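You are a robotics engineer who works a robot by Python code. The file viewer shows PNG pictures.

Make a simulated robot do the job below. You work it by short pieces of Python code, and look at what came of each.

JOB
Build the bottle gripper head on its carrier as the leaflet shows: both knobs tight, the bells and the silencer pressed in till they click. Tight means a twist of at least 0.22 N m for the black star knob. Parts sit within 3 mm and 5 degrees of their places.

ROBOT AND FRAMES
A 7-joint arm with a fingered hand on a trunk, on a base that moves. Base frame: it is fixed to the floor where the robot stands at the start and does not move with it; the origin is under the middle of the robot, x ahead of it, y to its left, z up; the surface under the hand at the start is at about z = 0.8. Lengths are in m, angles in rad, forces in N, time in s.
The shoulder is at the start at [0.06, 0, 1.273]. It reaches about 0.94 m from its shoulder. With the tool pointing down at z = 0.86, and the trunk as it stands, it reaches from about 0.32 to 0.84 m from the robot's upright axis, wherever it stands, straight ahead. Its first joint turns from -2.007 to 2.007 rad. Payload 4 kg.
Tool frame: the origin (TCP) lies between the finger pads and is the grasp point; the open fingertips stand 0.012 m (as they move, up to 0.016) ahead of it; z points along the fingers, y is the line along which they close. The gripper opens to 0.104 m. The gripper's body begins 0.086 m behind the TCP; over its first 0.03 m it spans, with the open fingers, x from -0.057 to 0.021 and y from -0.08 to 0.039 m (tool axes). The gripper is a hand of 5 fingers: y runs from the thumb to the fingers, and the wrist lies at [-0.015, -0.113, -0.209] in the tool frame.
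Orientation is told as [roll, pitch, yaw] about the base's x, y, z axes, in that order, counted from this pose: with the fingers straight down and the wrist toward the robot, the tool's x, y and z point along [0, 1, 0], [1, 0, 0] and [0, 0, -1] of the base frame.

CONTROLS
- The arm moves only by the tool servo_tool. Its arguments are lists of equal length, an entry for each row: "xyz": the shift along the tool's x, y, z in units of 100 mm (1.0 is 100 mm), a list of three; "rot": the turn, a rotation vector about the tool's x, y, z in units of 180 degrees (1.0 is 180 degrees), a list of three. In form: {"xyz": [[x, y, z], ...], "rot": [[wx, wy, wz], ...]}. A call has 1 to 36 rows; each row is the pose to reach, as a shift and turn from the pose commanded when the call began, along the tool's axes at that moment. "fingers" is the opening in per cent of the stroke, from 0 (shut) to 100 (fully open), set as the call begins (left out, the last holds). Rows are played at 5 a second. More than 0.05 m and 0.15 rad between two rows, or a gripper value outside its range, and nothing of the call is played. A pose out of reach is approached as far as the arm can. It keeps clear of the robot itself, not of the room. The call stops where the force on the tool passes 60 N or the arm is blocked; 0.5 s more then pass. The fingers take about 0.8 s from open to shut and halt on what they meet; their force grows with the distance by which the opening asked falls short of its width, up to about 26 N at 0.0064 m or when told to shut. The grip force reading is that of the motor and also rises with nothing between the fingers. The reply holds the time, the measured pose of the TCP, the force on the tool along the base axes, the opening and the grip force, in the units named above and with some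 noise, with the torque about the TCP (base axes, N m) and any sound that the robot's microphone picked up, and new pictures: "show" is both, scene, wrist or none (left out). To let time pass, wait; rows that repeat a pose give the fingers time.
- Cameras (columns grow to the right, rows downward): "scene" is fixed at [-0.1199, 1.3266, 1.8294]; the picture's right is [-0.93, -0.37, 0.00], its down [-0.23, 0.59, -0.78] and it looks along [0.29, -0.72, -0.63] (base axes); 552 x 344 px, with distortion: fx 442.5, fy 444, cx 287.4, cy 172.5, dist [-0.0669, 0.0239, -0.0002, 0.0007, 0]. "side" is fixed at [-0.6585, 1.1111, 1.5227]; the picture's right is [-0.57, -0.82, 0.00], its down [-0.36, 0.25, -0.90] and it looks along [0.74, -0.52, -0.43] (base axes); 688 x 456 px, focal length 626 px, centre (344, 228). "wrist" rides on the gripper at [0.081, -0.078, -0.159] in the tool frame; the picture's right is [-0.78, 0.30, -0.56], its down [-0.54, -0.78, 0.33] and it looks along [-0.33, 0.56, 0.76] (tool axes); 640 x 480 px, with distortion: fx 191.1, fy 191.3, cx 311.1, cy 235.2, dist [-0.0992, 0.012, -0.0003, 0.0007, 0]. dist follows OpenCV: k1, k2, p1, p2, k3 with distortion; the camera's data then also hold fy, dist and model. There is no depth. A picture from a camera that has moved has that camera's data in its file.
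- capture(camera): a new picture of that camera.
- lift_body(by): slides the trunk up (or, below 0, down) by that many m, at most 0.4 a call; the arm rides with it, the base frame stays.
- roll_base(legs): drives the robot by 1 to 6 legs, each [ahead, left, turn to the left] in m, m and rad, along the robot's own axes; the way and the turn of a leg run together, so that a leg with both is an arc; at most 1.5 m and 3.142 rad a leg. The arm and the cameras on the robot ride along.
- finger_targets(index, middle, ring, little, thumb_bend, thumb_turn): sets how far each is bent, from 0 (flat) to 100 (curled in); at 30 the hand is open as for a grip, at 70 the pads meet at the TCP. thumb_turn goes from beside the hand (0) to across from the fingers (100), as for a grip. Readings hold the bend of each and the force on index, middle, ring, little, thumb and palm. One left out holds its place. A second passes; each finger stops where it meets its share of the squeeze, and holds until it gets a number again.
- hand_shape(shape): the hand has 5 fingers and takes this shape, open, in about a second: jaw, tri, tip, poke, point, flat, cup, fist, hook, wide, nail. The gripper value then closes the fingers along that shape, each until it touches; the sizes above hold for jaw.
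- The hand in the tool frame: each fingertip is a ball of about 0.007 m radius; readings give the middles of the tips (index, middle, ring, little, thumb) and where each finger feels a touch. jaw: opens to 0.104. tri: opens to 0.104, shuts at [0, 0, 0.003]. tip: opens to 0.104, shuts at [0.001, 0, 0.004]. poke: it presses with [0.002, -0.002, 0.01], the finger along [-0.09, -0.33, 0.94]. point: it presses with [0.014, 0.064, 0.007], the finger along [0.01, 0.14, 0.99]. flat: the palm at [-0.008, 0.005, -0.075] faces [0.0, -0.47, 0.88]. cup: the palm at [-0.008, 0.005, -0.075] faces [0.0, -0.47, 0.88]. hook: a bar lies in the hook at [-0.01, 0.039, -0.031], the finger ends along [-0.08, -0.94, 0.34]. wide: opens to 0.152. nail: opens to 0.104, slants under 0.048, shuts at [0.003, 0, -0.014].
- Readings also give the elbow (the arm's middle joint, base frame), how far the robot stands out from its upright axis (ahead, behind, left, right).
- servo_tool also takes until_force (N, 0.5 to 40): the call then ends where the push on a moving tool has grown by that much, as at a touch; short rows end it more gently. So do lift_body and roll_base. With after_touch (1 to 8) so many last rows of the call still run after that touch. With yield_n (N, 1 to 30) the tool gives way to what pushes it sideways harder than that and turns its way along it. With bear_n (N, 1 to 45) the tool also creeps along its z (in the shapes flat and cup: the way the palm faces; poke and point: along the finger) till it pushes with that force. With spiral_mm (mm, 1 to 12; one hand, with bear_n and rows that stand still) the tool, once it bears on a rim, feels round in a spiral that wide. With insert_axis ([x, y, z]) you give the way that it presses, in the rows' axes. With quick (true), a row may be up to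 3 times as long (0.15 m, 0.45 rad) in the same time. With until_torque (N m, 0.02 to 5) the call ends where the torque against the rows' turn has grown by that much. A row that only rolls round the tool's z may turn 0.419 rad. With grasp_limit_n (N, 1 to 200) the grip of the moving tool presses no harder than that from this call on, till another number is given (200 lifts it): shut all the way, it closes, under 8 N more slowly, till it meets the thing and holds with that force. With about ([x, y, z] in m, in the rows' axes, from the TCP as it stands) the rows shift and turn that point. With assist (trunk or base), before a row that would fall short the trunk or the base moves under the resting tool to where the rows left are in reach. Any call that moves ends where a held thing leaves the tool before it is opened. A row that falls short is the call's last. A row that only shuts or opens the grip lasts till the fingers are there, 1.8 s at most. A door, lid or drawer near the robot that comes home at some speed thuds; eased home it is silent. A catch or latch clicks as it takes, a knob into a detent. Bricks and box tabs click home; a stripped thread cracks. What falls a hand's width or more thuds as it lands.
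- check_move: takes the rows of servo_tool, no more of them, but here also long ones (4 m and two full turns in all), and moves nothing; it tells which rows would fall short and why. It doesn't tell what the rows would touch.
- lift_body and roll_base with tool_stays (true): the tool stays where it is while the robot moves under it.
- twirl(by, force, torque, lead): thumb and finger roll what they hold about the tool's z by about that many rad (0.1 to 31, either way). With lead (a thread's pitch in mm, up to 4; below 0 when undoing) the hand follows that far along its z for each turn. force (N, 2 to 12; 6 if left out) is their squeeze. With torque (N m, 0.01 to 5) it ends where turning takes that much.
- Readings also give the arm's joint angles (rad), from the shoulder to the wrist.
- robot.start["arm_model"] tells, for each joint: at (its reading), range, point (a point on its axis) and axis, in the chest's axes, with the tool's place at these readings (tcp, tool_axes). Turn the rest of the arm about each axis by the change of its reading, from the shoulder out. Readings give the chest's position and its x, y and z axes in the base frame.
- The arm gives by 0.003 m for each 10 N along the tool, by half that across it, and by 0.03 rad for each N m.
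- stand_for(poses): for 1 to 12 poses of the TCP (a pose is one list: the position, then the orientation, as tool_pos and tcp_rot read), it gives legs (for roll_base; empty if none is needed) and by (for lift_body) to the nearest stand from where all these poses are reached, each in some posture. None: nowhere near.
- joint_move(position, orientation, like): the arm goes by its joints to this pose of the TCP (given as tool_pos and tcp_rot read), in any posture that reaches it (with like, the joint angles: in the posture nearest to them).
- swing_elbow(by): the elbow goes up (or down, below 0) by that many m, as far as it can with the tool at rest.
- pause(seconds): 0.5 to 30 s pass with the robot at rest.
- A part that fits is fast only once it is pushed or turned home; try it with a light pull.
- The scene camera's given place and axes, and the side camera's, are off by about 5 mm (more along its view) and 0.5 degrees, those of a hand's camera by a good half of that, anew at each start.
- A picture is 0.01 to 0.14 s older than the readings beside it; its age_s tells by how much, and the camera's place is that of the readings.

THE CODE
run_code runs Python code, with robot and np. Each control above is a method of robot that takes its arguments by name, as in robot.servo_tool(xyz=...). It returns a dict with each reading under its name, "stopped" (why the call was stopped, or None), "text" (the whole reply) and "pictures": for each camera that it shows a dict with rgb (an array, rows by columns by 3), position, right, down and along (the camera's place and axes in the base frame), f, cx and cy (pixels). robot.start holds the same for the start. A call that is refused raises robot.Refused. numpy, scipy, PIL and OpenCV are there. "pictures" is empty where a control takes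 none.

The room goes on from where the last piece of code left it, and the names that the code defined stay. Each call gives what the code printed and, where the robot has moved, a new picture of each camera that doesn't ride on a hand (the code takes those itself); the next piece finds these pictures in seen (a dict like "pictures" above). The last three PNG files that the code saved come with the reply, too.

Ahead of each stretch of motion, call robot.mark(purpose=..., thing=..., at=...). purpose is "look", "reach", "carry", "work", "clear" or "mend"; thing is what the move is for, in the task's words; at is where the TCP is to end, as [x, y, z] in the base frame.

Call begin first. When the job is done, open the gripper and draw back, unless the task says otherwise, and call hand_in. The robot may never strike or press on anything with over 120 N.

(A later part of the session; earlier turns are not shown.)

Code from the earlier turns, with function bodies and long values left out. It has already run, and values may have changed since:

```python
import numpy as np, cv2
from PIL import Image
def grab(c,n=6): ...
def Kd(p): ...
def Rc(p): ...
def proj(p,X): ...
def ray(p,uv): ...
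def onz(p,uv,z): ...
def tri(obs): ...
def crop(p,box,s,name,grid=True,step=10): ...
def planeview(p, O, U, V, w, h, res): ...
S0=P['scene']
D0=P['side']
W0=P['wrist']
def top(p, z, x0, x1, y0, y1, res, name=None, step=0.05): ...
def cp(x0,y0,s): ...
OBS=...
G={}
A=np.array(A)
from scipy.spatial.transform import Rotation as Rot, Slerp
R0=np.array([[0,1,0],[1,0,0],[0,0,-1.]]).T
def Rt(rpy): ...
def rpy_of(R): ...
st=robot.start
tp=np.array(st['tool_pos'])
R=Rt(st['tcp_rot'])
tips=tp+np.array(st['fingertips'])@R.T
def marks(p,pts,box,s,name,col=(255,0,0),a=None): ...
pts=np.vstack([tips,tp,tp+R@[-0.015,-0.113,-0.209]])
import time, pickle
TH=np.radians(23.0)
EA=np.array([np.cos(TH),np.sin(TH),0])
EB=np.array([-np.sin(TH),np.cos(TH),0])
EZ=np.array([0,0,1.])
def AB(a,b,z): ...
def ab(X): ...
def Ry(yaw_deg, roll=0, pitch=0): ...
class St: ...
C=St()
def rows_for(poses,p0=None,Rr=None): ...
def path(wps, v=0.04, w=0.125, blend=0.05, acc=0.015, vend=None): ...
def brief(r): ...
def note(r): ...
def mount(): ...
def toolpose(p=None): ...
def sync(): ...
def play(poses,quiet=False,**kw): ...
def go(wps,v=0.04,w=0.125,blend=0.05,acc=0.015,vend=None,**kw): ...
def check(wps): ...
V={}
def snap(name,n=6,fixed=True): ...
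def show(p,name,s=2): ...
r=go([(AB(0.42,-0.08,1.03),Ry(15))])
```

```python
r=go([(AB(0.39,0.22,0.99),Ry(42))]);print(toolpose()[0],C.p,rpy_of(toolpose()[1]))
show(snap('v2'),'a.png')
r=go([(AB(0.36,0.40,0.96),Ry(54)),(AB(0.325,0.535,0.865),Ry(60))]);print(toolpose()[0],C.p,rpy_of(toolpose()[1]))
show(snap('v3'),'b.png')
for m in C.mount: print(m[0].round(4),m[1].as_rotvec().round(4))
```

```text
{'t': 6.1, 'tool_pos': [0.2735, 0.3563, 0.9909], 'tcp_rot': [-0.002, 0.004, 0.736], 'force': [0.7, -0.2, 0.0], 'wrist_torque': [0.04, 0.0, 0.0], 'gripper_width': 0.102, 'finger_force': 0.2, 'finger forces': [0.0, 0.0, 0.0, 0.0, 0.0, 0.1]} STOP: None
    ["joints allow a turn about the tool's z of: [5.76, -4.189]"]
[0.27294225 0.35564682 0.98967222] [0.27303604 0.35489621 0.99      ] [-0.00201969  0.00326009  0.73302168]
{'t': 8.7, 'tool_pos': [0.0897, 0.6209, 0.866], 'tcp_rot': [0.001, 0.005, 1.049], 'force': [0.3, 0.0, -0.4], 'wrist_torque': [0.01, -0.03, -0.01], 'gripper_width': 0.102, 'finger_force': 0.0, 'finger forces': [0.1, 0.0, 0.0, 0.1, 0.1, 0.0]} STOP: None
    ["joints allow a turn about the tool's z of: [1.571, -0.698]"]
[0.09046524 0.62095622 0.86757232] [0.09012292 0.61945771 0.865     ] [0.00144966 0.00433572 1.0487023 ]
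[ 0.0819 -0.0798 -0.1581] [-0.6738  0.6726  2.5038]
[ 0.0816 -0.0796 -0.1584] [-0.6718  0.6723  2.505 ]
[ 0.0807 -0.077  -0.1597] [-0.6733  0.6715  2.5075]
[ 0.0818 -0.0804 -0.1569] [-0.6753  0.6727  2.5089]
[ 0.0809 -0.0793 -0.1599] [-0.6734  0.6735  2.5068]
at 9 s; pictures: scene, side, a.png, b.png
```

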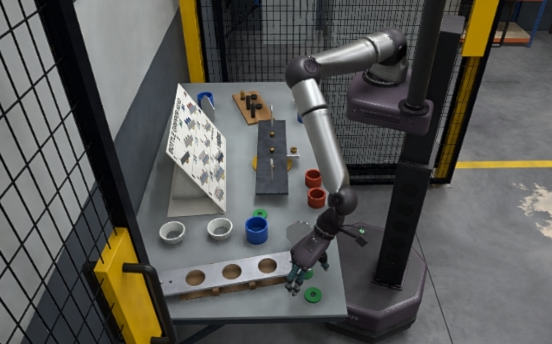

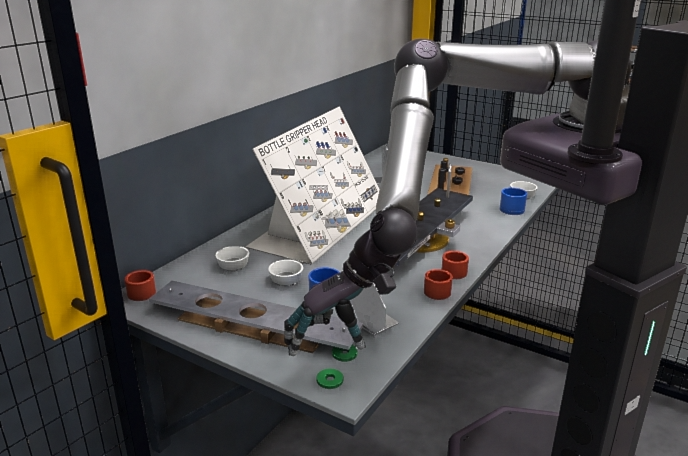

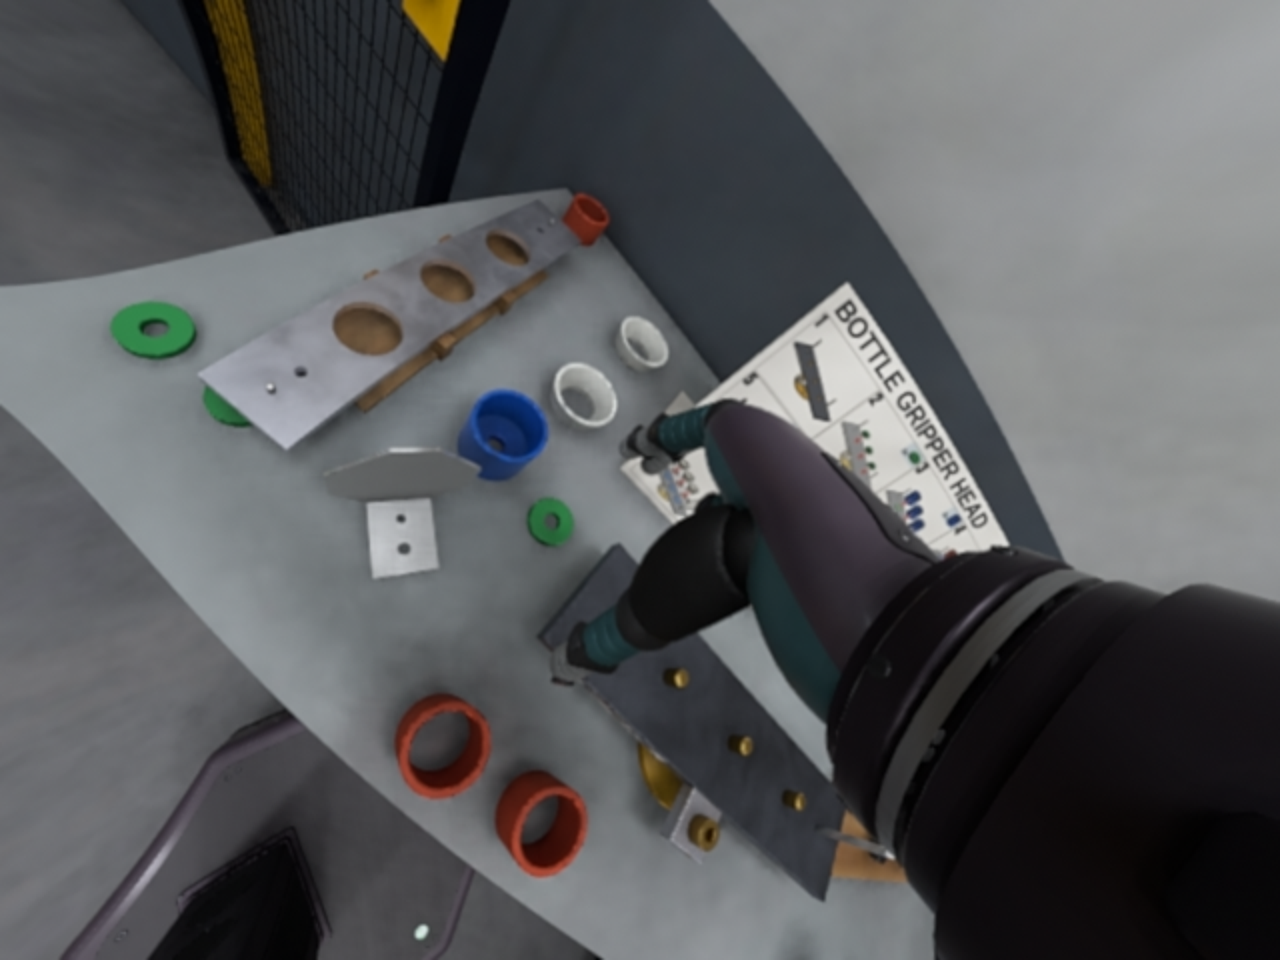

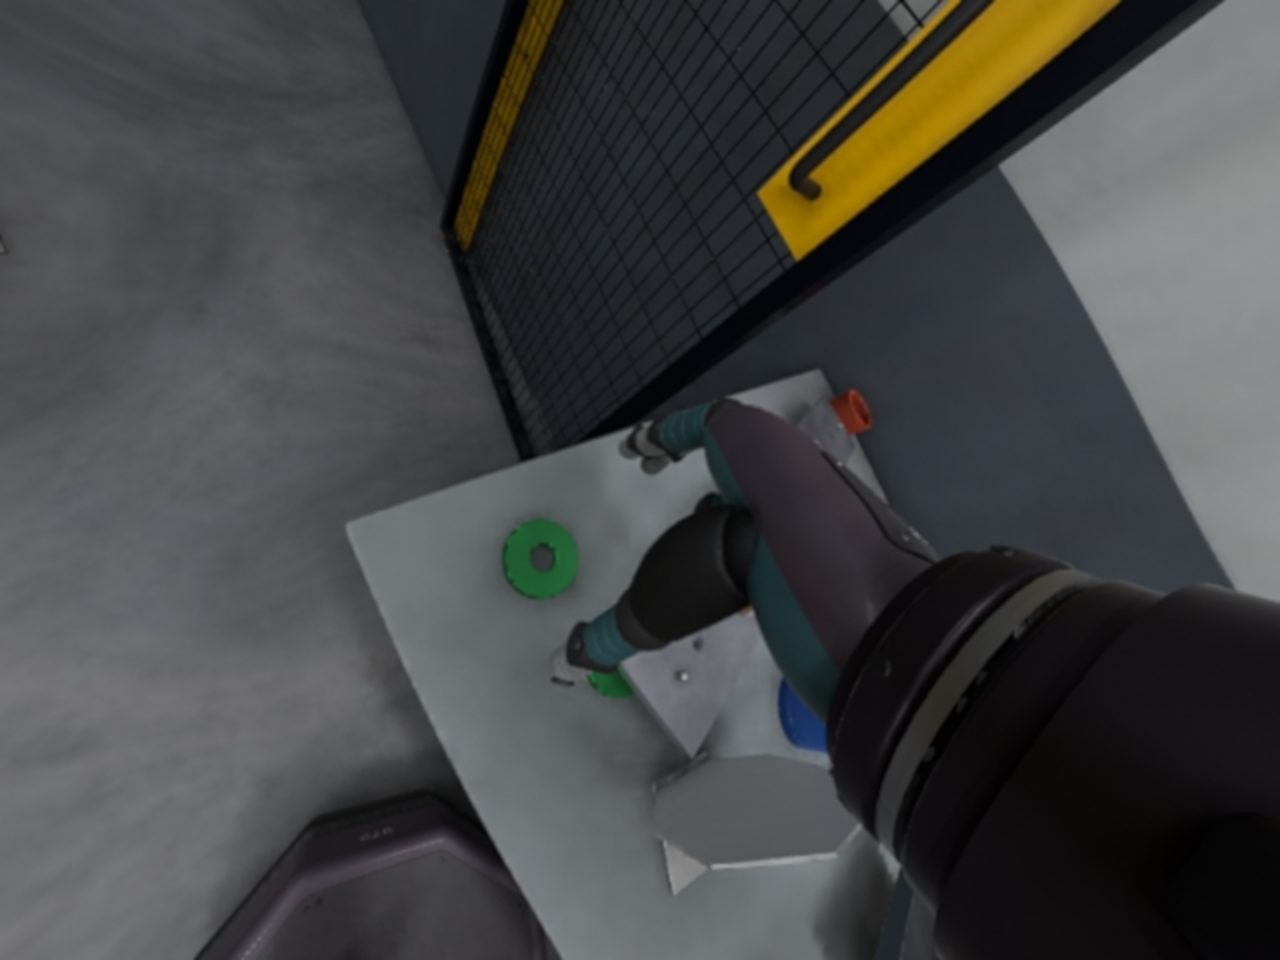

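```python
from scipy.optimize import least_squares
from scipy.ndimage import map_coordinates, gaussian_filter1d
from scipy.spatial import ConvexHull
Q={}; PRI={}
def setq(k,v,sig=None):
    Q[k]=np.atleast_1d(np.array(v,float)).copy()
    if sig is not None: PRI[k]=(Q[k].copy(),np.ones(len(Q[k]))*sig)
setq('cw',np.zeros(6),np.r_[[.003]*3,[.006]*3]);setq('cs',np.zeros(6),np.r_[[.007]*3,[.01]*3]);setq('cd',np.zeros(6),np.r_[[.007]*3,[.01]*3])
def cam(vn,c,q=None):
    q=q or Q; p=V[vn][c]; d=q['c'+c].copy()
    if c=='w' and 'v_'+vn in q: d=d+q['v_'+vn]
    R=Rc(p); R2=Rot.from_rotvec(d[3:]).as_matrix().T@R
    o=dict(p); o['position']=p['position']+R.T@d[:3]; o['right'],o['down'],o['along']=R2; return o
SIG={'g':[-.5,1,-.5],'r':[1,-.5,-.5],'b':[-.5,-.5,1],'y':[.6,.4,-1],'l':[.33,.34,.33],'k':[-.33,-.34,-.33]}
def circ(c,r,z,n=48,a0=0,a1=2*np.pi):
    t=a0+(np.arange(n)+.5)*(a1-a0)/n; return np.c_[c[0]+r*np.cos(t),c[1]+r*np.sin(t),np.full(n,z)],np.c_[np.cos(t),np.sin(t),np.zeros(n)]
def cylsil(c,r,z0,z1,cp_,n=24,ns=6,r0=None,parts='tbs'):
    # silhouette of an upright cylinder seen from above: points and outward directions
    r0=r if r0 is None else r0
    d=np.array(cp_[:2])-np.array(c[:2]); D=np.hypot(*d); a=np.arctan2(d[1],d[0])
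    k=(r-r0)/(z1-z0); reff=r+k*(cp_[2]-z1); h=np.arccos(np.clip(reff/max(D,1e-9),-1,0.999))
    out=[]
    if 't' in parts: out.append(circ(c,r,z1,n,a+h,a+2*np.pi-h))
    if 'b' in parts: out.append(circ(c,r0,z0,n*2//3,a-h,a+h))
    if 's' in parts:
        for sg in (1,-1):
            u=np.array([np.cos(a+sg*h),np.sin(a+sg*h),0]); t=(np.arange(ns)+.5)/ns
            out.append((np.array([c[0],c[1],0])+np.outer(r0+(r-r0)*t,u)+np.outer(z0+(z1-z0)*t,EZ),np.tile(u,(ns,1))))
    return np.vstack([o[0] for o in out]),np.vstack([o[1] for o in out])
def seg(A,B,out,n=12,m=0.08):
    t=np.linspace(m,1-m,n); return np.array(A)+np.outer(t,np.array(B)-np.array(A)),np.tile(out,(n,1))
def cat(*fs): return np.vstack([f[0] for f in fs]),np.vstack([f[1] for f in fs])
def normals(p,X,N):
    u=proj(p,X); 
    # tangent from neighbours, sign from the outward direction
    d1=np.roll(X,-1,0)-X; d0=X-np.roll(X,1,0); l1=np.linalg.norm(d1,axis=1); l0=np.linalg.norm(d0,axis=1)
    T=np.where((l1<=l0*1.001)[:,None],d1,d0); T=T-N*np.sum(T*N,1,keepdims=True); T/=np.linalg.norm(T,axis=1,keepdims=True)+1e-12
    t=proj(p,X+T*1e-4)-u; t/=np.linalg.norm(t,axis=1,keepdims=True)+1e-12; n=np.c_[t[:,1],-t[:,0]]
    o=proj(p,X+N*1e-4)-u; n*=np.sign(np.sum(n*o,1))[:,None]; return u,n
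def measure(p,X,N,sig,rng=3,thr=4):
    u,n=normals(p,X,N); absm=sig.endswith('a'); img=p['rgb'].astype(np.float32)@np.array(SIG[sig[0]],np.float32)
    ts=np.arange(-rng-2,rng+2.01,0.25); H,W=img.shape; tt=np.c_[-n[:,1],n[:,0]]
    prof=0
    for off in (-.6,0,.6):
        s=u[:,None,:]+ts[None,:,None]*n[:,None,:]+off*tt[:,None,:]
        prof=prof+map_coordinates(img,[s[...,1],s[...,0]],order=3 if False else 1,mode='nearest')/3
    g=-gaussian_filter1d(prof,2.2,axis=1,order=1)*4
    if absm: g=np.abs(g)
    ins=np.abs(ts)<=rng; gm=np.where(ins[None],g,-1e9); i=gm.argmax(1); ar=np.arange(len(u))
    a,b,c=g[ar,i-1],g[ar,i],g[ar,i+1]; ok=(b>thr)&(b>=a)&(b>=c)&(u[:,0]>3)&(u[:,0]<W-4)&(u[:,1]>3)&(u[:,1]<H-4)
    dep=(X-p['position'])@Rc(p).T; ok&=(dep[:,2]>0.02)&(np.hypot(dep[:,0],dep[:,1])<2.4*dep[:,2])
    t=ts[i]+0.25*np.clip(0.5*(a-c)/np.minimum(a-2*b+c,-1e-9),-1,1)
    if ok.sum()>4: ok&=b>0.35*np.median(b[ok])
    return u+n*t[:,None],n,ok
def fit(feats,free,rngs=(5,3,2,1.5),verbose=True,extra=None,sigpx=0.5):
    # feats: (view,cam,fn(q,campos)->(X,N),signal)
    sizes=[len(Q[k]) for k in free]
    def unpack(x):
        q=dict(Q); i=0
        for k,s in zip(free,sizes): q[k]=x[i:i+s]; i+=s
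        return q
    for rng in rngs:
        M=[]
        for vn,c,fn,sig in feats:
            p=cam(vn,c); X,N=fn(Q,p['position']); M.append(measure(p,X,N,sig,rng))
        def res(x,split=False):
            q=unpack(x); out=[]; cs={}
            for (vn,c,fn,sig),(m,n,ok) in zip(feats,M):
                if (vn,c) not in cs: cs[vn,c]=cam(vn,c,q)
                p=cs[vn,c]; X,N=fn(q,p['position']); out.append(np.sum((proj(p,X)-m)*n,1)[ok])
            if split: return out
            e=np.concatenate(out)/sigpx; e=np.sign(e)*np.sqrt(np.log1p(e*e))
            pr=[(q[k]-PRI[k][0])/PRI[k][1] for k in free if k in PRI]
            if extra: pr.append(np.ravel(extra(q)))
            return np.concatenate([e]+pr)
        x0=np.concatenate([Q[k] for k in free])
        s=least_squares(res,x0,x_scale=1e-3,diff_step=None,max_nfev=12)
        for k,v in unpack(s.x).items(): Q[k]=np.array(v)
    out=res(s.x,True); fit.M=M; fit.feats=feats; fit.out=out
    cov=np.linalg.pinv(s.jac.T@s.jac); sd=np.sqrt(np.diag(cov)); i=0
    if verbose:
        e=np.concatenate(out); print('n',len(e),'med|e|',np.median(np.abs(e)).round(3))
        for k,n in zip(free,sizes): print(' ',k,Q[k].round(4),'+-',(sd[i:i+n]*1000).round(1)); i+=n
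def overlay(vn,c,box,s,name,feats=None):
    p=cam(vn,c); a=crop(p,box,s,name)
    for j,(v,cc,fn,sig) in enumerate(feats or fit.feats):
        if v!=vn or cc!=c: continue
        X,N=fn(Q,p['position']); u=proj(p,X)
        ok=fit.M[j][2] if feats is None else np.ones(len(u),bool)
        for (x,y),o in zip(u,ok):
            if abs(x)<5000 and abs(y)<5000: cv2.circle(a,(int((x-box[0]+.5)*s),int((y-box[1]+.5)*s)),1 if s<5 else 2,(255,255,0) if o else (255,0,255),-1)
    Image.fromarray(a).save(name)
# point pass first
h=lambda X,Y:(X/2-.5,Y/2-.5)
PT={k:[('v0',{id(D0):'d',id(S0):'s',id(W0):'w'}[id(p)],uv) for p,uv in o] for k,o in OBS.items() if k[0]!='t'}
add={'v1':{'N1':(340,509),'N2':(472,559),'N3':(580,597),'S1t':(203,413),'S1b':(246,477),'cNL':(225,387),'cNR':(117,516),'cFR':(659,682),'port':(432,663),'gC':(161,396),'redA':(208,723)},
'v2':{'N1':(681,679),'N2':(745,747),'N3':(798,802),'cNL':(617,545),'cNR':(539,638),'cFR':(823,899),'port':(709,837),'gC':(552,522),'redA':(548,830),'redB':(442,752),'gA':(153,326),'pH2':(301,372),'pH1':(541,230),'pc1':(287,445),'pc2':(199,374),'pB3':(367,328),'pB2':(447,281),'pB1':(507,248),'blueL':(510,425),'whiteB':(585,394),'whiteA':(643,341)},
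'v3':{'gA':(542,557),'pH2':(699,644),'pc1':(693,757),'pc2':(619,665)}}
for vn,d in add.items():
    for k,uv in d.items(): PT[k].append((vn,'w',h(*uv)))
keys=[k for k in PT if len(PT[k])>2]
def rs(x):
    q=dict(Q);q['cw'],q['cs'],q['cd']=x[:6],x[6:12],x[12:18];out=[]
    cs={(v,c):cam(v,c,q) for v in V for c in 'wsd'}
    for i,k in enumerate(keys):
        for vn,c,uv in PT[k]: out.append((proj(cs[vn,c],x[18+3*i:21+3*i])[0]-uv)/0.6)
    for k in('cw','cs','cd'): out.append(q[k]/PRI[k][1])
    return np.concatenate(out)
s=least_squares(rs,np.r_[np.zeros(18),np.concatenate([G[k] for k in keys])],x_scale=1e-3,loss='soft_l1')
Q['cw'],Q['cs'],Q['cd']=s.x[:6],s.x[6:12],s.x[12:18];print(s.x[:18].reshape(3,6).round(4),np.sqrt(np.mean(s.fun**2))*.6)
for k in PT:
    X,e=tri([(cam(v,c),uv) for v,c,uv in PT[k]]);G[k]=X;print(k,X.round(4),ab(X),np.abs(e).max())
```

```text
[[ 0.0041  0.0042  0.0026  0.0069  0.0074 -0.0013]
 [-0.0016 -0.0056  0.006  -0.0044  0.0085  0.0042]
 [ 0.0029 -0.0062  0.001  -0.0045  0.0042  0.0009]] 0.4313305919232765
N1 [0.3706 0.2124 0.8686] [0.4241 0.0507 0.8686] 0.7
N2 [0.41   0.1186 0.8688] [ 0.4238 -0.0511  0.8688] 0.7
N3 [0.4494 0.0246 0.8687] [ 0.4233 -0.1529  0.8687] 0.7
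S1t [0.3443 0.275  0.952 ] [0.4244 0.1186 0.952 ] 0.3
S1b [0.3447 0.2744 0.8535] [0.4245 0.1179 0.8535] 0.3
S2t [ 0.4757 -0.0383  0.9511] [ 0.4229 -0.2211  0.9511] 0.5
S2b [ 0.4753 -0.0381  0.8529] [ 0.4227 -0.2208  0.8529] 0.0
cNL [0.3752 0.342  0.8502] [0.479  0.1682 0.8502] 0.7
cNR [0.2757 0.3008 0.8492] [0.3713 0.1692 0.8492] 1.6
cFR [ 0.4469 -0.1055  0.8497] [ 0.3701 -0.2718  0.8497] 0.6
cFL [ 0.5451 -0.0645  0.8504] [ 0.4766 -0.2723  0.8504] 1.2
port [0.3363 0.0875 0.868 ] [ 0.3438 -0.0508  0.868 ] 1.2
redA [0.2292 0.1698 0.8402] [0.2773 0.0668 0.8402] 1.8
redB [0.1859 0.2629 0.8424] [0.2739 0.1693 0.8424] 1.2
blueR [ 0.3951 -0.2157  0.8545] [ 0.2794 -0.3529  0.8545] 0.7
blueF [ 0.8497 -0.1611  0.8519] [ 0.7192 -0.4803  0.8519] 0.3
whiteR [ 0.4491 -0.3246  0.8275] [ 0.2866 -0.4743  0.8275] 0.7
knobA [ 0.6134 -0.2119  0.8226] [ 0.4818 -0.4348  0.8226] 0.3
knobB [ 0.6694 -0.2787  0.8226] [ 0.5073 -0.5181  0.8226] 0.2
slvA [ 0.6065 -0.1379  0.8719] [ 0.5044 -0.3639  0.8719] 0.4
slvB [ 0.6529 -0.19    0.8726] [ 0.5268 -0.43    0.8726] 0.5
sil [ 0.7157 -0.2579  0.8491] [ 0.558  -0.5171  0.8491] 0.4
whiteA [0.5526 0.576  0.8315] [0.7337 0.3143 0.8315] 0.1
whiteB [0.4232 0.507  0.8308] [0.5877 0.3013 0.8308] 0.1
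blueL [0.3123 0.4748 0.8543] [0.473  0.315  0.8543] 0.3
gA [0.0796 0.6195 0.807 ] [0.3154 0.5391 0.807 ] 0.7
gC [0.3431 0.3861 0.8058] [0.4666 0.2213 0.8058] 0.5
pH1 [0.4528 0.743  0.8338] [0.7071 0.507  0.8338] 0.6
pH2 [0.1703 0.5544 0.8322] [0.3734 0.4438 0.8322] 1.1
pB1 [0.3953 0.7051 0.8327] [0.6394 0.4946 0.8327] 0.2
pB2 [0.3104 0.6484 0.8324] [0.5391 0.4756 0.8324] 0.4
pB3 [0.2258 0.5921 0.8322] [0.4392 0.4568 0.8322] 0.4
pin2 [0.1483 0.5405 0.8381] [0.3477 0.4396 0.8381] 0.1
pc1 [0.1503 0.4946 0.8339] [0.3316 0.3965 0.8339] 0.8
pc2 [0.1076 0.5578 0.831 ] [0.317  0.4714 0.831 ] 2.4
gdTop [0.2307 0.4421 0.9121] [0.3851 0.3168 0.9121] 0.1
at 9 s; pictures: none, as the robot has not moved
```

```python
setq('zt',[0.8],0.004)
setq('gd',[0.0245,0.006,0.008],[0.002,0.002,0.002])   # r, thickness, hole r
setq('bd',[0.0325,0.054],0.003); setq('rd',[0.028,0.040,0.023],0.003); setq('wd',[0.035,0.031,0.027],0.004)
for k in ['gA','gB','gC','blueL','blueR','blueF','redA','redB','redC','whiteA','whiteB','whiteR']: setq(k,G[k][:2],0.02)
setq('gB',G['gB'][:2]+[-0.007,-0.003],0.02);setq('redC',G['redC'][:2]+[-0.008,-0.007],0.02)
setq('car',[0.4100,0.1186,np.radians(22.8),0.850],0.01); setq('card',[0.22,0.054,0.102,0.17],0.003); setq('nip',[0.008,0.016],0.003)
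setq('pl',[0.3104,0.6484,np.arctan2(0.743-0.5544,0.4528-0.1703),0.8325],0.02); setq('pld',[0.22,0.038,0.0275,0.0048],0.003)
def cax(q):
    c=q['car']; return np.array([c[0],c[1],c[3]]),np.array([np.cos(c[2]),np.sin(c[2]),0]),np.array([-np.sin(c[2]),np.cos(c[2]),0])
def npos(i,q=None):
    q=q or Q; o,a,b=cax(q); return o+b*q['card'][2]*(2-i)
def spos(i,q=None):
    q=q or Q; o,a,b=cax(q); return o+b*q['card'][3]*(1 if i==1 else -1)
def f_gask(k): return lambda q,c: cylsil(q[k],q['gd'][0],q['zt'][0],q['zt'][0]+q['gd'][1],c,parts='tb')
def f_ghole(k):
    def f(q,c):
        a=np.arctan2(c[1]-q[k][1],c[0]-q[k][0]); X,N=circ(q[k],q['gd'][2],q['zt'][0]+q['gd'][1],8,a-1.1,a+1.1); return X,-N
    return f
def f_cyl(k,d): return lambda q,c: cylsil(q[k],q[d][0],q['zt'][0],q['zt'][0]+q[d][1],c)
def rectsil(o,a,b,ha,hb,cp_,th,n=14):
    out=[]
    for u,v,hu,hv,m in((a,b,ha,hb,n),(-a,b,ha,hb,n),(b,a,hb,ha,n),(-b,a,hb,ha,n)):
        mm=max(5,int(m*hv/max(ha,hb))*2); c=o+u*hu
        if (cp_-c)@u>0:
            if th is None: continue
            c=c-EZ*th
        out.append(seg(c-v*hv,c+v*hv,u,mm))
    return cat(*out)
setq('th',[0.012,0.007],0.003)
def f_car(q,c): o,a,b=cax(q); return rectsil(o,a,b,q['card'][1],q['card'][0],c,q['th'][0])
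def f_nip(i): return lambda q,c: cylsil(npos(i,q),q['nip'][0],q['car'][3],q['car'][3]+q['nip'][1],c,n=10,ns=2,parts='ts')
def pax(q,k='pl'):
    c=q[k]; return np.array([c[0],c[1],c[3]]),np.array([np.cos(c[2]),np.sin(c[2]),0]),np.array([-np.sin(c[2]),np.cos(c[2]),0])
def f_plh(i):
    def f(q,c):
        o,a,b=pax(q); X,N=circ(o+a*i*q['card'][2],q['pld'][2],o[2],24); return X,N
    return f
def f_plsh(i):
    def f(q,c):
        o,a,b=pax(q); X,N=circ(o+a*i*q['card'][3],q['pld'][3],o[2],10); return X,N
    return f
F=[]
for v,c in [('v0','s'),('v0','d'),('v2','w'),('v3','w')]: F+= [(v,c,f_gask('gA'),'g'),(v,c,f_ghole('gA'),'g')]
for v,c in [('v1','w'),('v2','w')]: F+= [(v,c,f_gask('gC'),'g'),(v,c,f_ghole('gC'),'g')]
for k,vs in {'blueL':['v0s','v0d','v2w'],'blueR':['v0s','v0d','v0w','v1w'],'blueF':['v0w','v0d']}.items():
    for v in vs: F.append((v[:2],v[2],f_cyl(k,'bd'),'b'))
for k,vs in {'redA':['v0s','v0d','v1w','v2w'],'redB':['v0s','v0d','v2w','v1w'],'redC':['v0d','v2w','v3w']}.items():
    for v in vs: F.append((v[:2],v[2],f_cyl(k,'rd'),'r'))
for v in ['v0s','v0d','v0w','v1w','v2w']:
    F.append((v[:2],v[2],f_car,'k'))
    for i in (1,2,3):
        if not(v=='v0s' and i==1): F.append((v[:2],v[2],f_nip(i),'y'))
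for v in ['v0s','v0d','v2w']:
    for i in(-1,0,1): F.append((v[:2],v[2],f_plh(i),'ya' if v!='v0d' else 'la'))
    for i in(-1,1): F.append((v[:2],v[2],f_plsh(i),'k'))
F=[f for f in F if not (f[0]=='v0' and f[1]=='d' and f[3]=='la')]
F.append(('v3','w',f_plsh(-1),'k'))
for v in V: setq('v_'+v,np.zeros(6),np.r_[[.0006]*3,[.001]*3])
free=['cw','cs','cd','zt','gd','bd','rd','gA','gC','blueL','blueR','blueF','redA','redB','redC','car','card','nip','th','pl','pld']+['v_'+v for v in V]
t0=time.time();fit(F,free);print(time.time()-t0)
overlay('v2','w',(40,80,440,460),3,'a.png');overlay('v1','w',(0,100,400,430),3,'b.png');overlay('v0','d',(115,135,545,400),3,'c.png')
```

```text
n 1895 med|e| 0.139
  cw [ 0.0018  0.0016  0.002  -0.0008 -0.0007 -0.0029] +- [1.8 1.7 1.9 1.5 1.1 1.8]
  cs [ 0.0013 -0.0037  0.0047 -0.0043  0.0083  0.0044] +- [3.5 2.5 3.4 1.1 2.1 2.1]
  cd [ 0.0024 -0.0001  0.0017 -0.0013  0.0047 -0.0009] +- [2.8 2.2 2.9 0.6 2.1 1.1]
  zt [0.8015] +- [2.2]
  gd [0.0232 0.0044 0.0085] +- [0.1 0.3 0.2]
  bd [0.0341 0.0541] +- [0.1 0.3]
  rd [0.0293 0.0413 0.023 ] +- [0.1 0.3 3. ]
  gA [0.0761 0.6203] +- [1.8 1.8]
  gC [0.3385 0.3891] +- [1.8 1.8]
  blueL [0.3089 0.4762] +- [1.8 1.9]
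  blueR [ 0.3924 -0.2136] +- [1.7 1.8]
  blueF [ 0.8459 -0.1547] +- [2.5 2.7]
  redA [0.2269 0.172 ] +- [1.4 1.5]
  redB [0.1848 0.2636] +- [1.4 1.5]
  redC [0.5493 0.796 ] +- [2.7 2.6]
  car [0.406  0.1222 0.3985 0.8526] +- [1.7 1.8 2.3 2.2]
  card [0.2197 0.0552 0.1016 0.1697] +- [0.5 0.2 0.2 0.4]
  nip [0.0066 0.0191] +- [0.1 0.4]
  th [0.0113 0.007 ] +- [0.7 3. ]
  pl [0.3076 0.6498 0.5861 0.8314] +- [2.1 2.1 2.6 2.2]
  pld [0.22   0.038  0.0266 0.004 ] +- [3.  3.  0.1 0.2]
  v_v0 [ 0.0002 -0.0002  0.      0.0001  0.0001  0.0007] +- [0.5 0.5 0.5 0.8 0.9 0.8]
  v_v1 [-0.0002  0.0005 -0.0007 -0.001  -0.0005  0.0002] +- [0.4 0.4 0.4 0.8 0.8 0.7]
  v_v2 [ 0.0009 -0.0007  0.0004  0.0014  0.0004 -0.0015] +- [0.4 0.4 0.4 0.8 0.8 0.7]
  v_v3 [-0.0007  0.0004  0.0004 -0.0004  0.      0.0005] +- [0.5 0.5 0.5 0.9 0.9 0.9]
67.00785684585571
at 9 s; pictures: a.png, b.png, c.png
```

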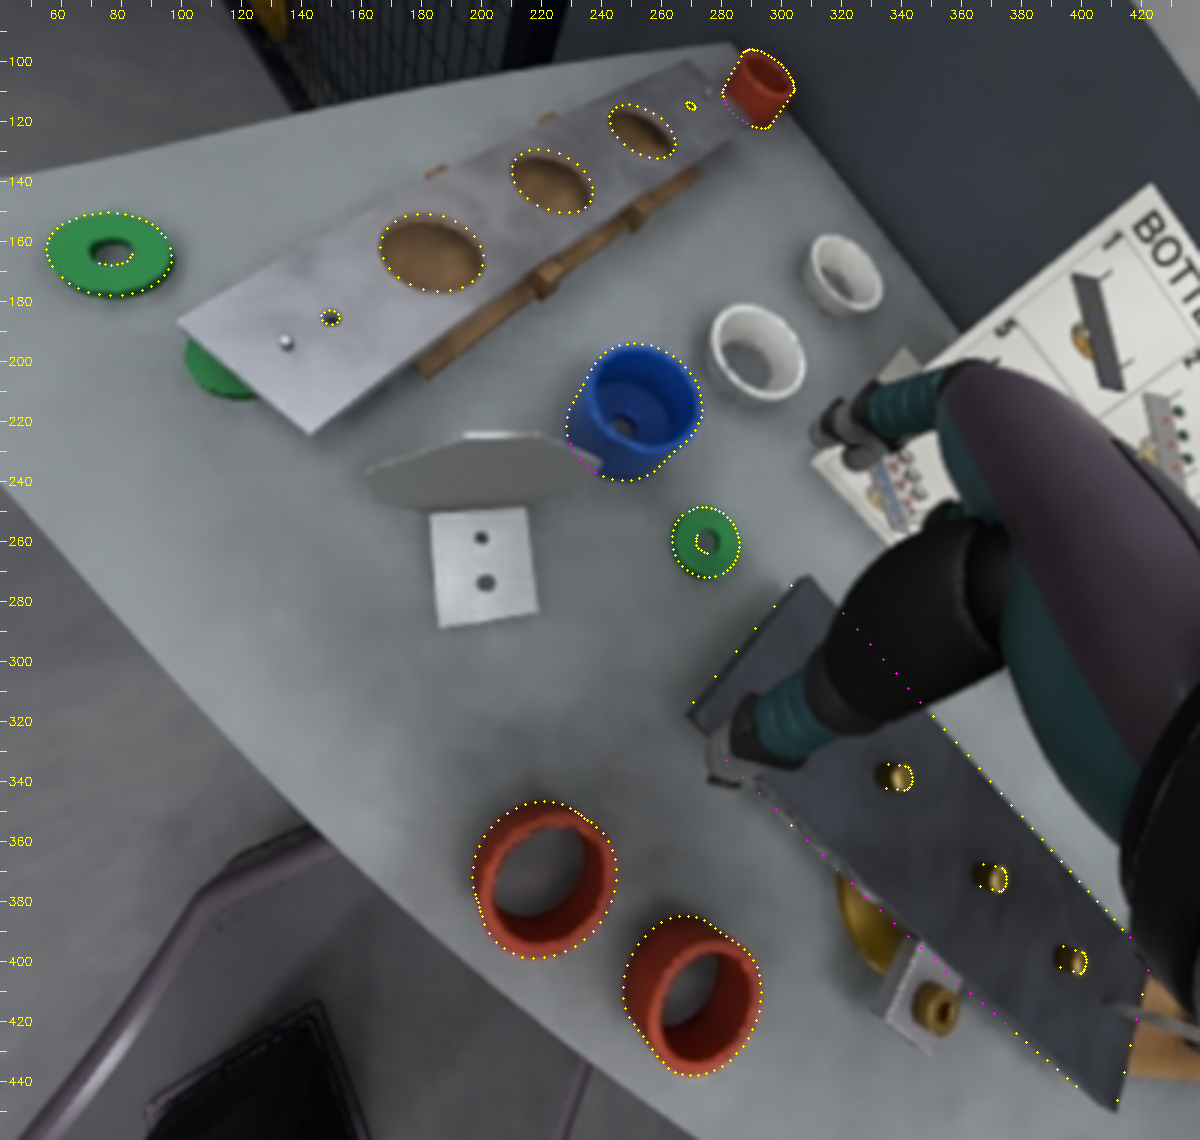

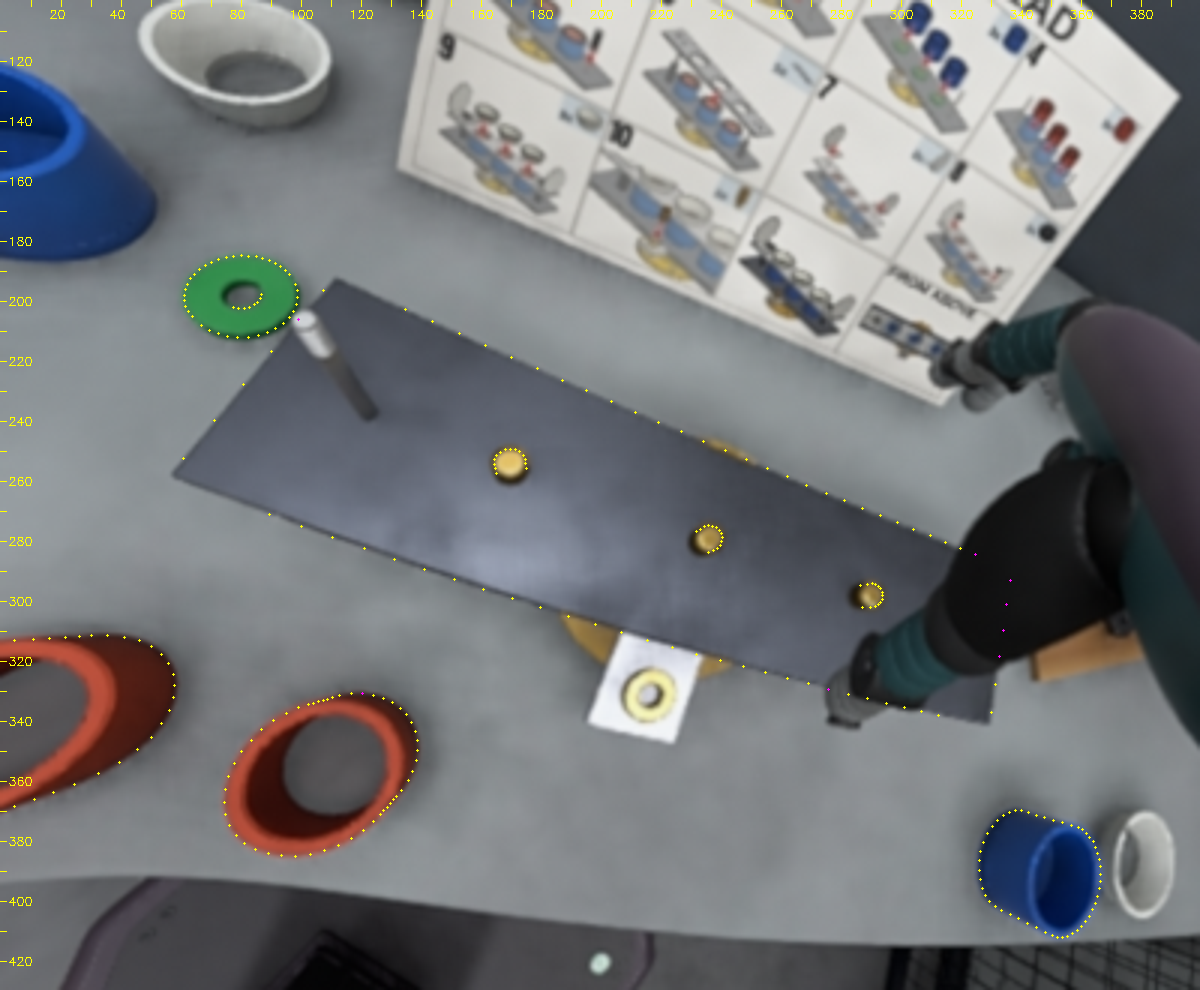

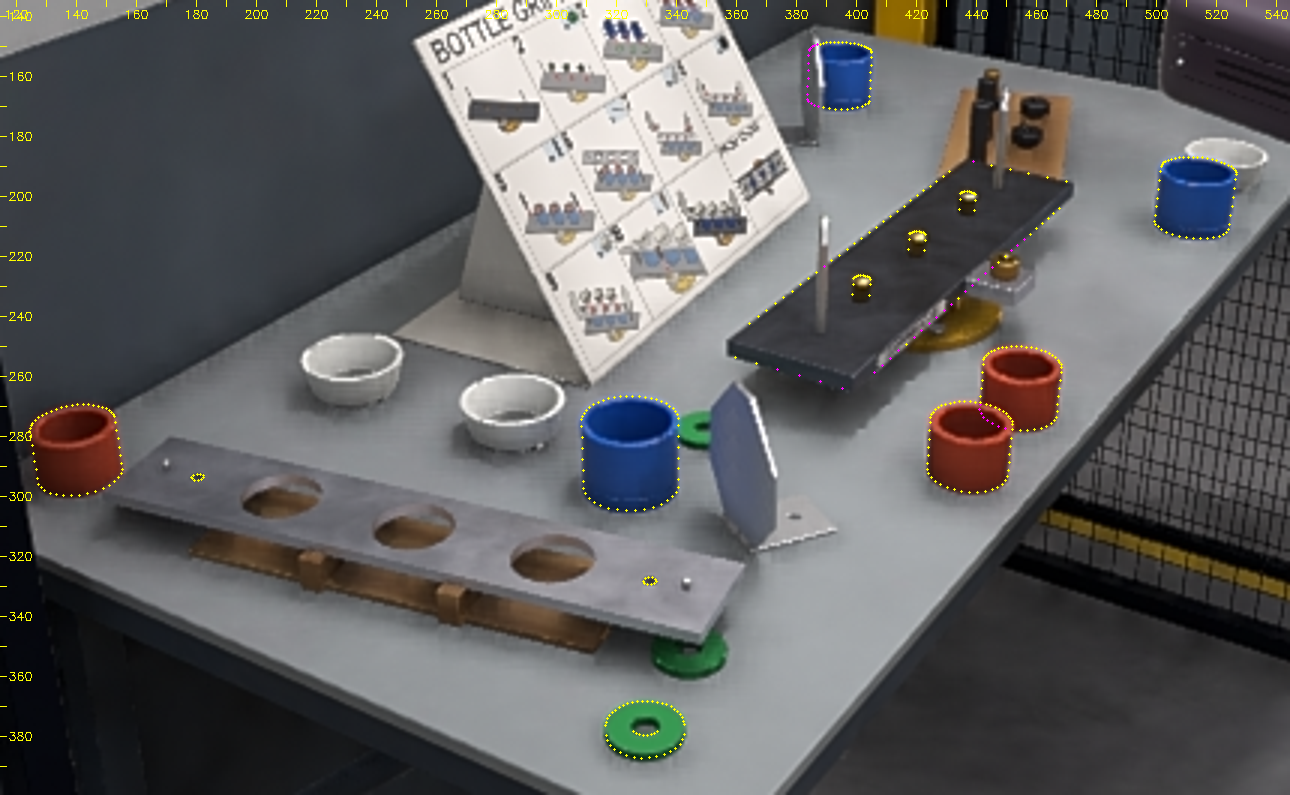

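```python
def mount():
    return np.mean([m[0] for m in C.mount],0),Rot.concatenate([m[1] for m in C.mount]).mean().as_matrix()
print(mount())
def sph(X,r,cp_,Rcam,a0,a1,n=12):
    v=X-cp_; D=np.linalg.norm(v); v/=D; e1=Rcam[0]-v*(Rcam[0]@v); e1/=np.linalg.norm(e1); e2=np.cross(v,e1)
    t=np.radians(np.linspace(a0,a1,n)); N=np.outer(np.cos(t),e1)+np.outer(np.sin(t),e2); return X+r*N,N
setq('fr',[0.007,0.007],0.0007)
def f_tip(vn,i,a0,a1):
    p,R=toolpose(V[vn]['w']); X=p+R@np.array(V[vn]['r']['fingertips'][i]); Rcam=Rc(V[vn]['w'])
    return lambda q,c: sph(X,q['fr'][int(i==4)],c,Rcam,a0,a1)
for vn,nm in(('v0','a.png'),('v3','b.png'),('v1','c.png')):
    overlay(vn,'w',(265,205,355,350),8,nm,[(vn,'w',f_tip(vn,i,0,330),'k') for i in (0,1,2,4)])
```

```text
(array([ 0.08136916, -0.07923695, -0.15860699]), array([[-0.77616328, -0.53495869, -0.33375105],
       [ 0.29603492, -0.77652411,  0.55621365],
       [-0.55671706,  0.33291065,  0.76107596]]))
at 9 s; pictures: a.png, b.png, c.png
```

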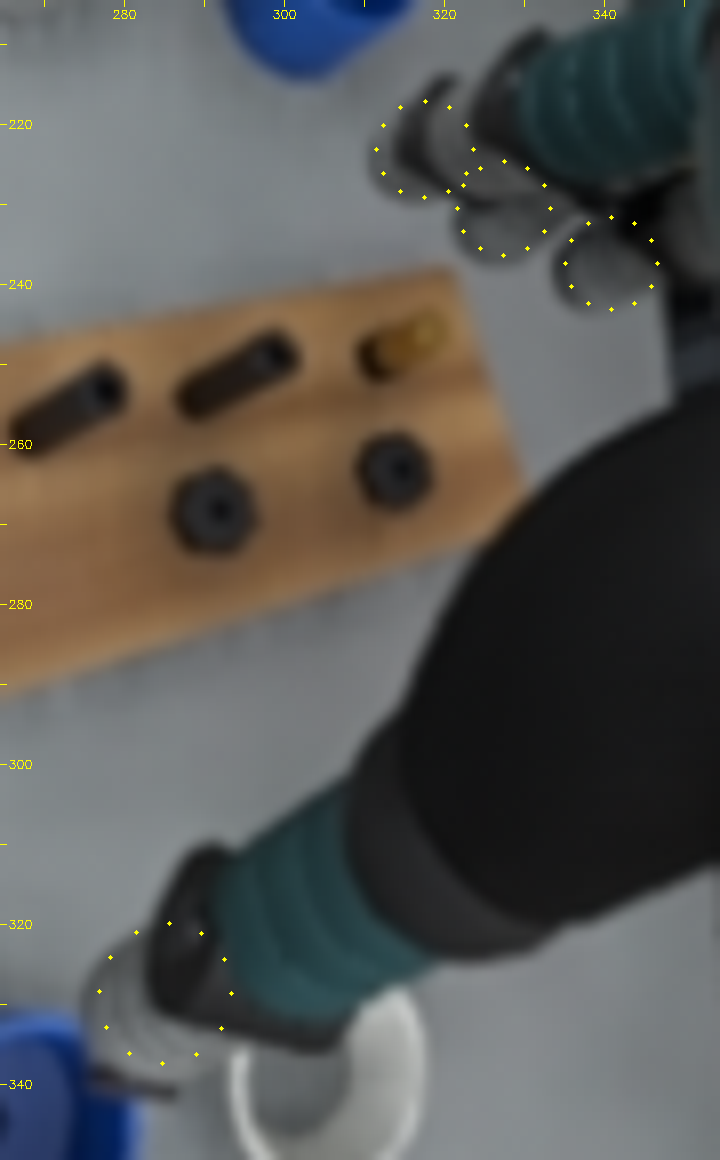

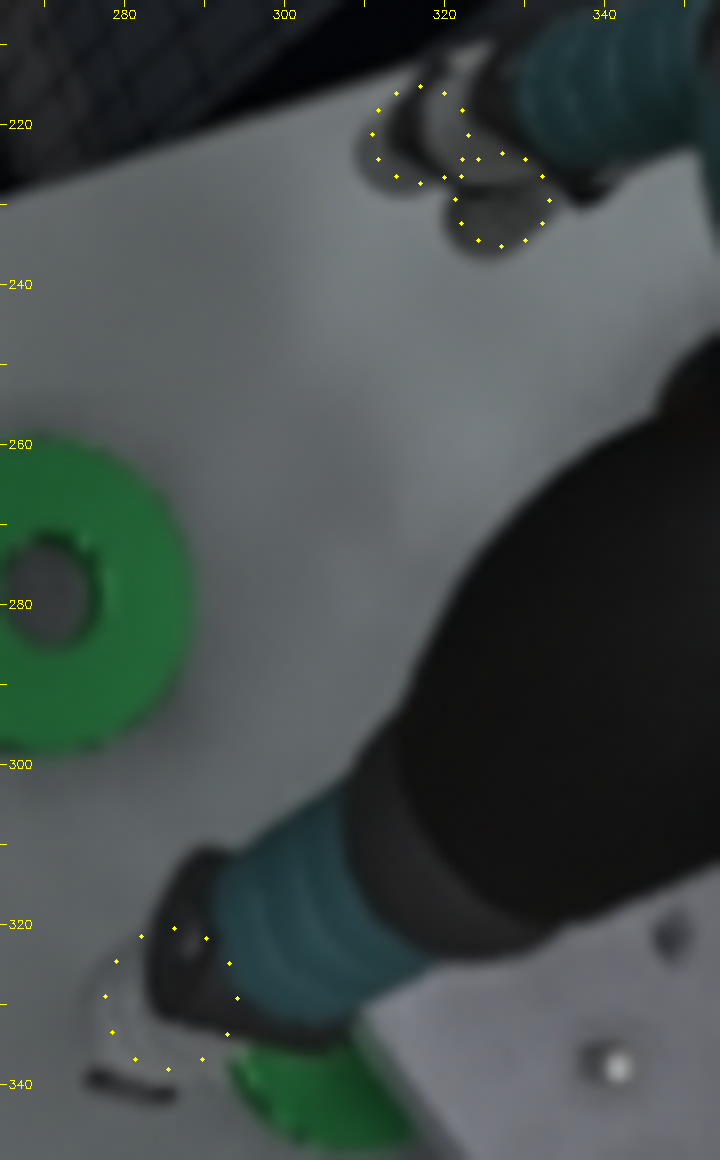

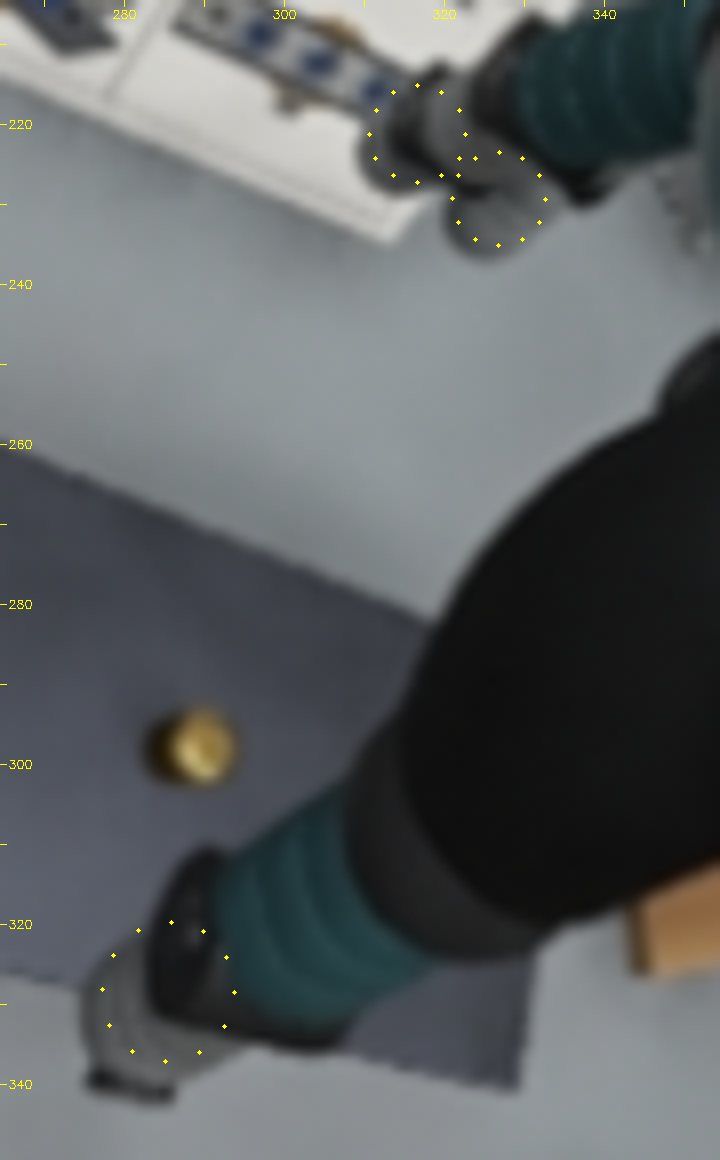

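```python
import datetime
V['h0']=V['v0'];V['h1']=V['v1'];V['h3']=V['v3']
FT=[('h0','w',f_tip('h0',0,90,200),'k'),('h0','w',f_tip('h0',1,50,190),'k'),('h0','w',f_tip('h0',2,70,230),'k'),
    ('h3','w',f_tip('h3',0,90,200),'k'),('h3','w',f_tip('h3',1,30,190),'k'),('h1','w',f_tip('h1',0,90,200),'k'),('h1','w',f_tip('h1',4,150,240),'l'),('h0','w',f_tip('h0',4,185,240),'k')]
def f_plate(q,c): o,a,b=pax(q); return rectsil(o,a,b,q['pld'][0],q['pld'][1],c,None,n=10)
F2=F+FT+[(v[:2],v[2],f_gask('gB'),'g') for v in('v0s','v0d','v2w','v3w')]
F2=[f for f in F2]
t0=time.time();fit(F2,free+['fr','gB'],rngs=(2.5,1.5));print(time.time()-t0)
for k in ['pc1','pc2']:
    X,e=tri([(cam(v,c),uv) for v,c,uv in PT[k]]);o,a,b=pax(Q);print(k,X,(X-o)@a,(X-o)@b)
o,a,b=pax(Q);print('gB in plate',(np.r_[Q['gB'],0]-o)@a,(np.r_[Q['gB'],0]-o)@b)
overlay('h0','w',(265,205,355,350),6,'a.png');overlay('v3','w',(230,240,440,460),5,'b.png');overlay('v2','w',(40,130,240,300),6,'c.png')
```

```text
n 2055 med|e| 0.143
  cw [ 0.0032  0.0005 -0.0006 -0.0002 -0.0009 -0.0035] +- [0.3 0.3 0.6 1.1 0.9 1. ]
  cs [ 0.002  -0.0057  0.0031 -0.0041  0.0079  0.0038] +- [2.6 1.8 2.  1.1 1.6 1.6]
  cd [ 0.0036 -0.0029  0.0001 -0.0014  0.0038 -0.0013] +- [1.7 1.1 1.8 0.6 1.1 0.6]
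  zt [0.8047] +- [0.9]
  gd [0.0232 0.0044 0.0084] +- [0.1 0.3 0.2]
  bd [0.0341 0.0541] +- [0.1 0.3]
  rd [0.0293 0.0414 0.023 ] +- [0.1 0.3 3. ]
  gA [0.0756 0.6204] +- [0.6 0.6]
  gC [0.3381 0.3894] +- [0.6 0.4]
  blueL [0.3085 0.4764] +- [0.6 0.5]
  blueR [ 0.3925 -0.2131] +- [0.8 0.8]
  blueF [ 0.8458 -0.1538] +- [1.4 1. ]
  redA [0.2267 0.1723] +- [0.5 0.4]
  redB [0.1845 0.2638] +- [0.5 0.4]
  redC [0.5485 0.7963] +- [1.1 0.9]
  car [0.4058 0.1227 0.3993 0.8558] +- [0.6 0.5 1.3 0.9]
  card [0.2196 0.0552 0.1015 0.1697] +- [0.4 0.1 0.2 0.3]
  nip [0.0066 0.0191] +- [0.1 0.4]
  th [0.0113 0.007 ] +- [0.7 3. ]
  pl [0.307  0.65   0.5868 0.8347] +- [0.7 0.6 1.6 0.9]
  pld [0.22   0.038  0.0266 0.004 ] +- [3.  3.  0.1 0.2]
  v_v0 [ 0.0001 -0.0002  0.      0.      0.      0.0007] +- [0.5 0.5 0.5 0.8 0.9 0.8]
  v_v1 [-0.0002  0.0005 -0.0008 -0.001  -0.0005  0.0002] +- [0.4 0.4 0.4 0.8 0.8 0.7]
  v_v2 [ 0.0009 -0.0007  0.0003  0.0012  0.0003 -0.0015] +- [0.4 0.4 0.4 0.8 0.8 0.7]
  v_v3 [-0.0008  0.0005  0.0006 -0.0003  0.0001  0.0006] +- [0.5 0.5 0.5 0.9 0.8 0.9]
  fr [0.0072 0.0065] +- [0.2 0.2]
  gB [0.1225 0.5553] +- [0.6 0.6]
65.37653017044067
pc1 [0.14611429 0.49627822 0.83687129] -0.21903497261253582 -0.03891976960054061
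pc2 [0.1033395  0.55934554 0.83407264] -0.21973603602048666 0.03728179114252996
gB in plate -0.20606731128583342 0.023295161080462694
at 9 s; pictures: a.png, b.png, c.png
```

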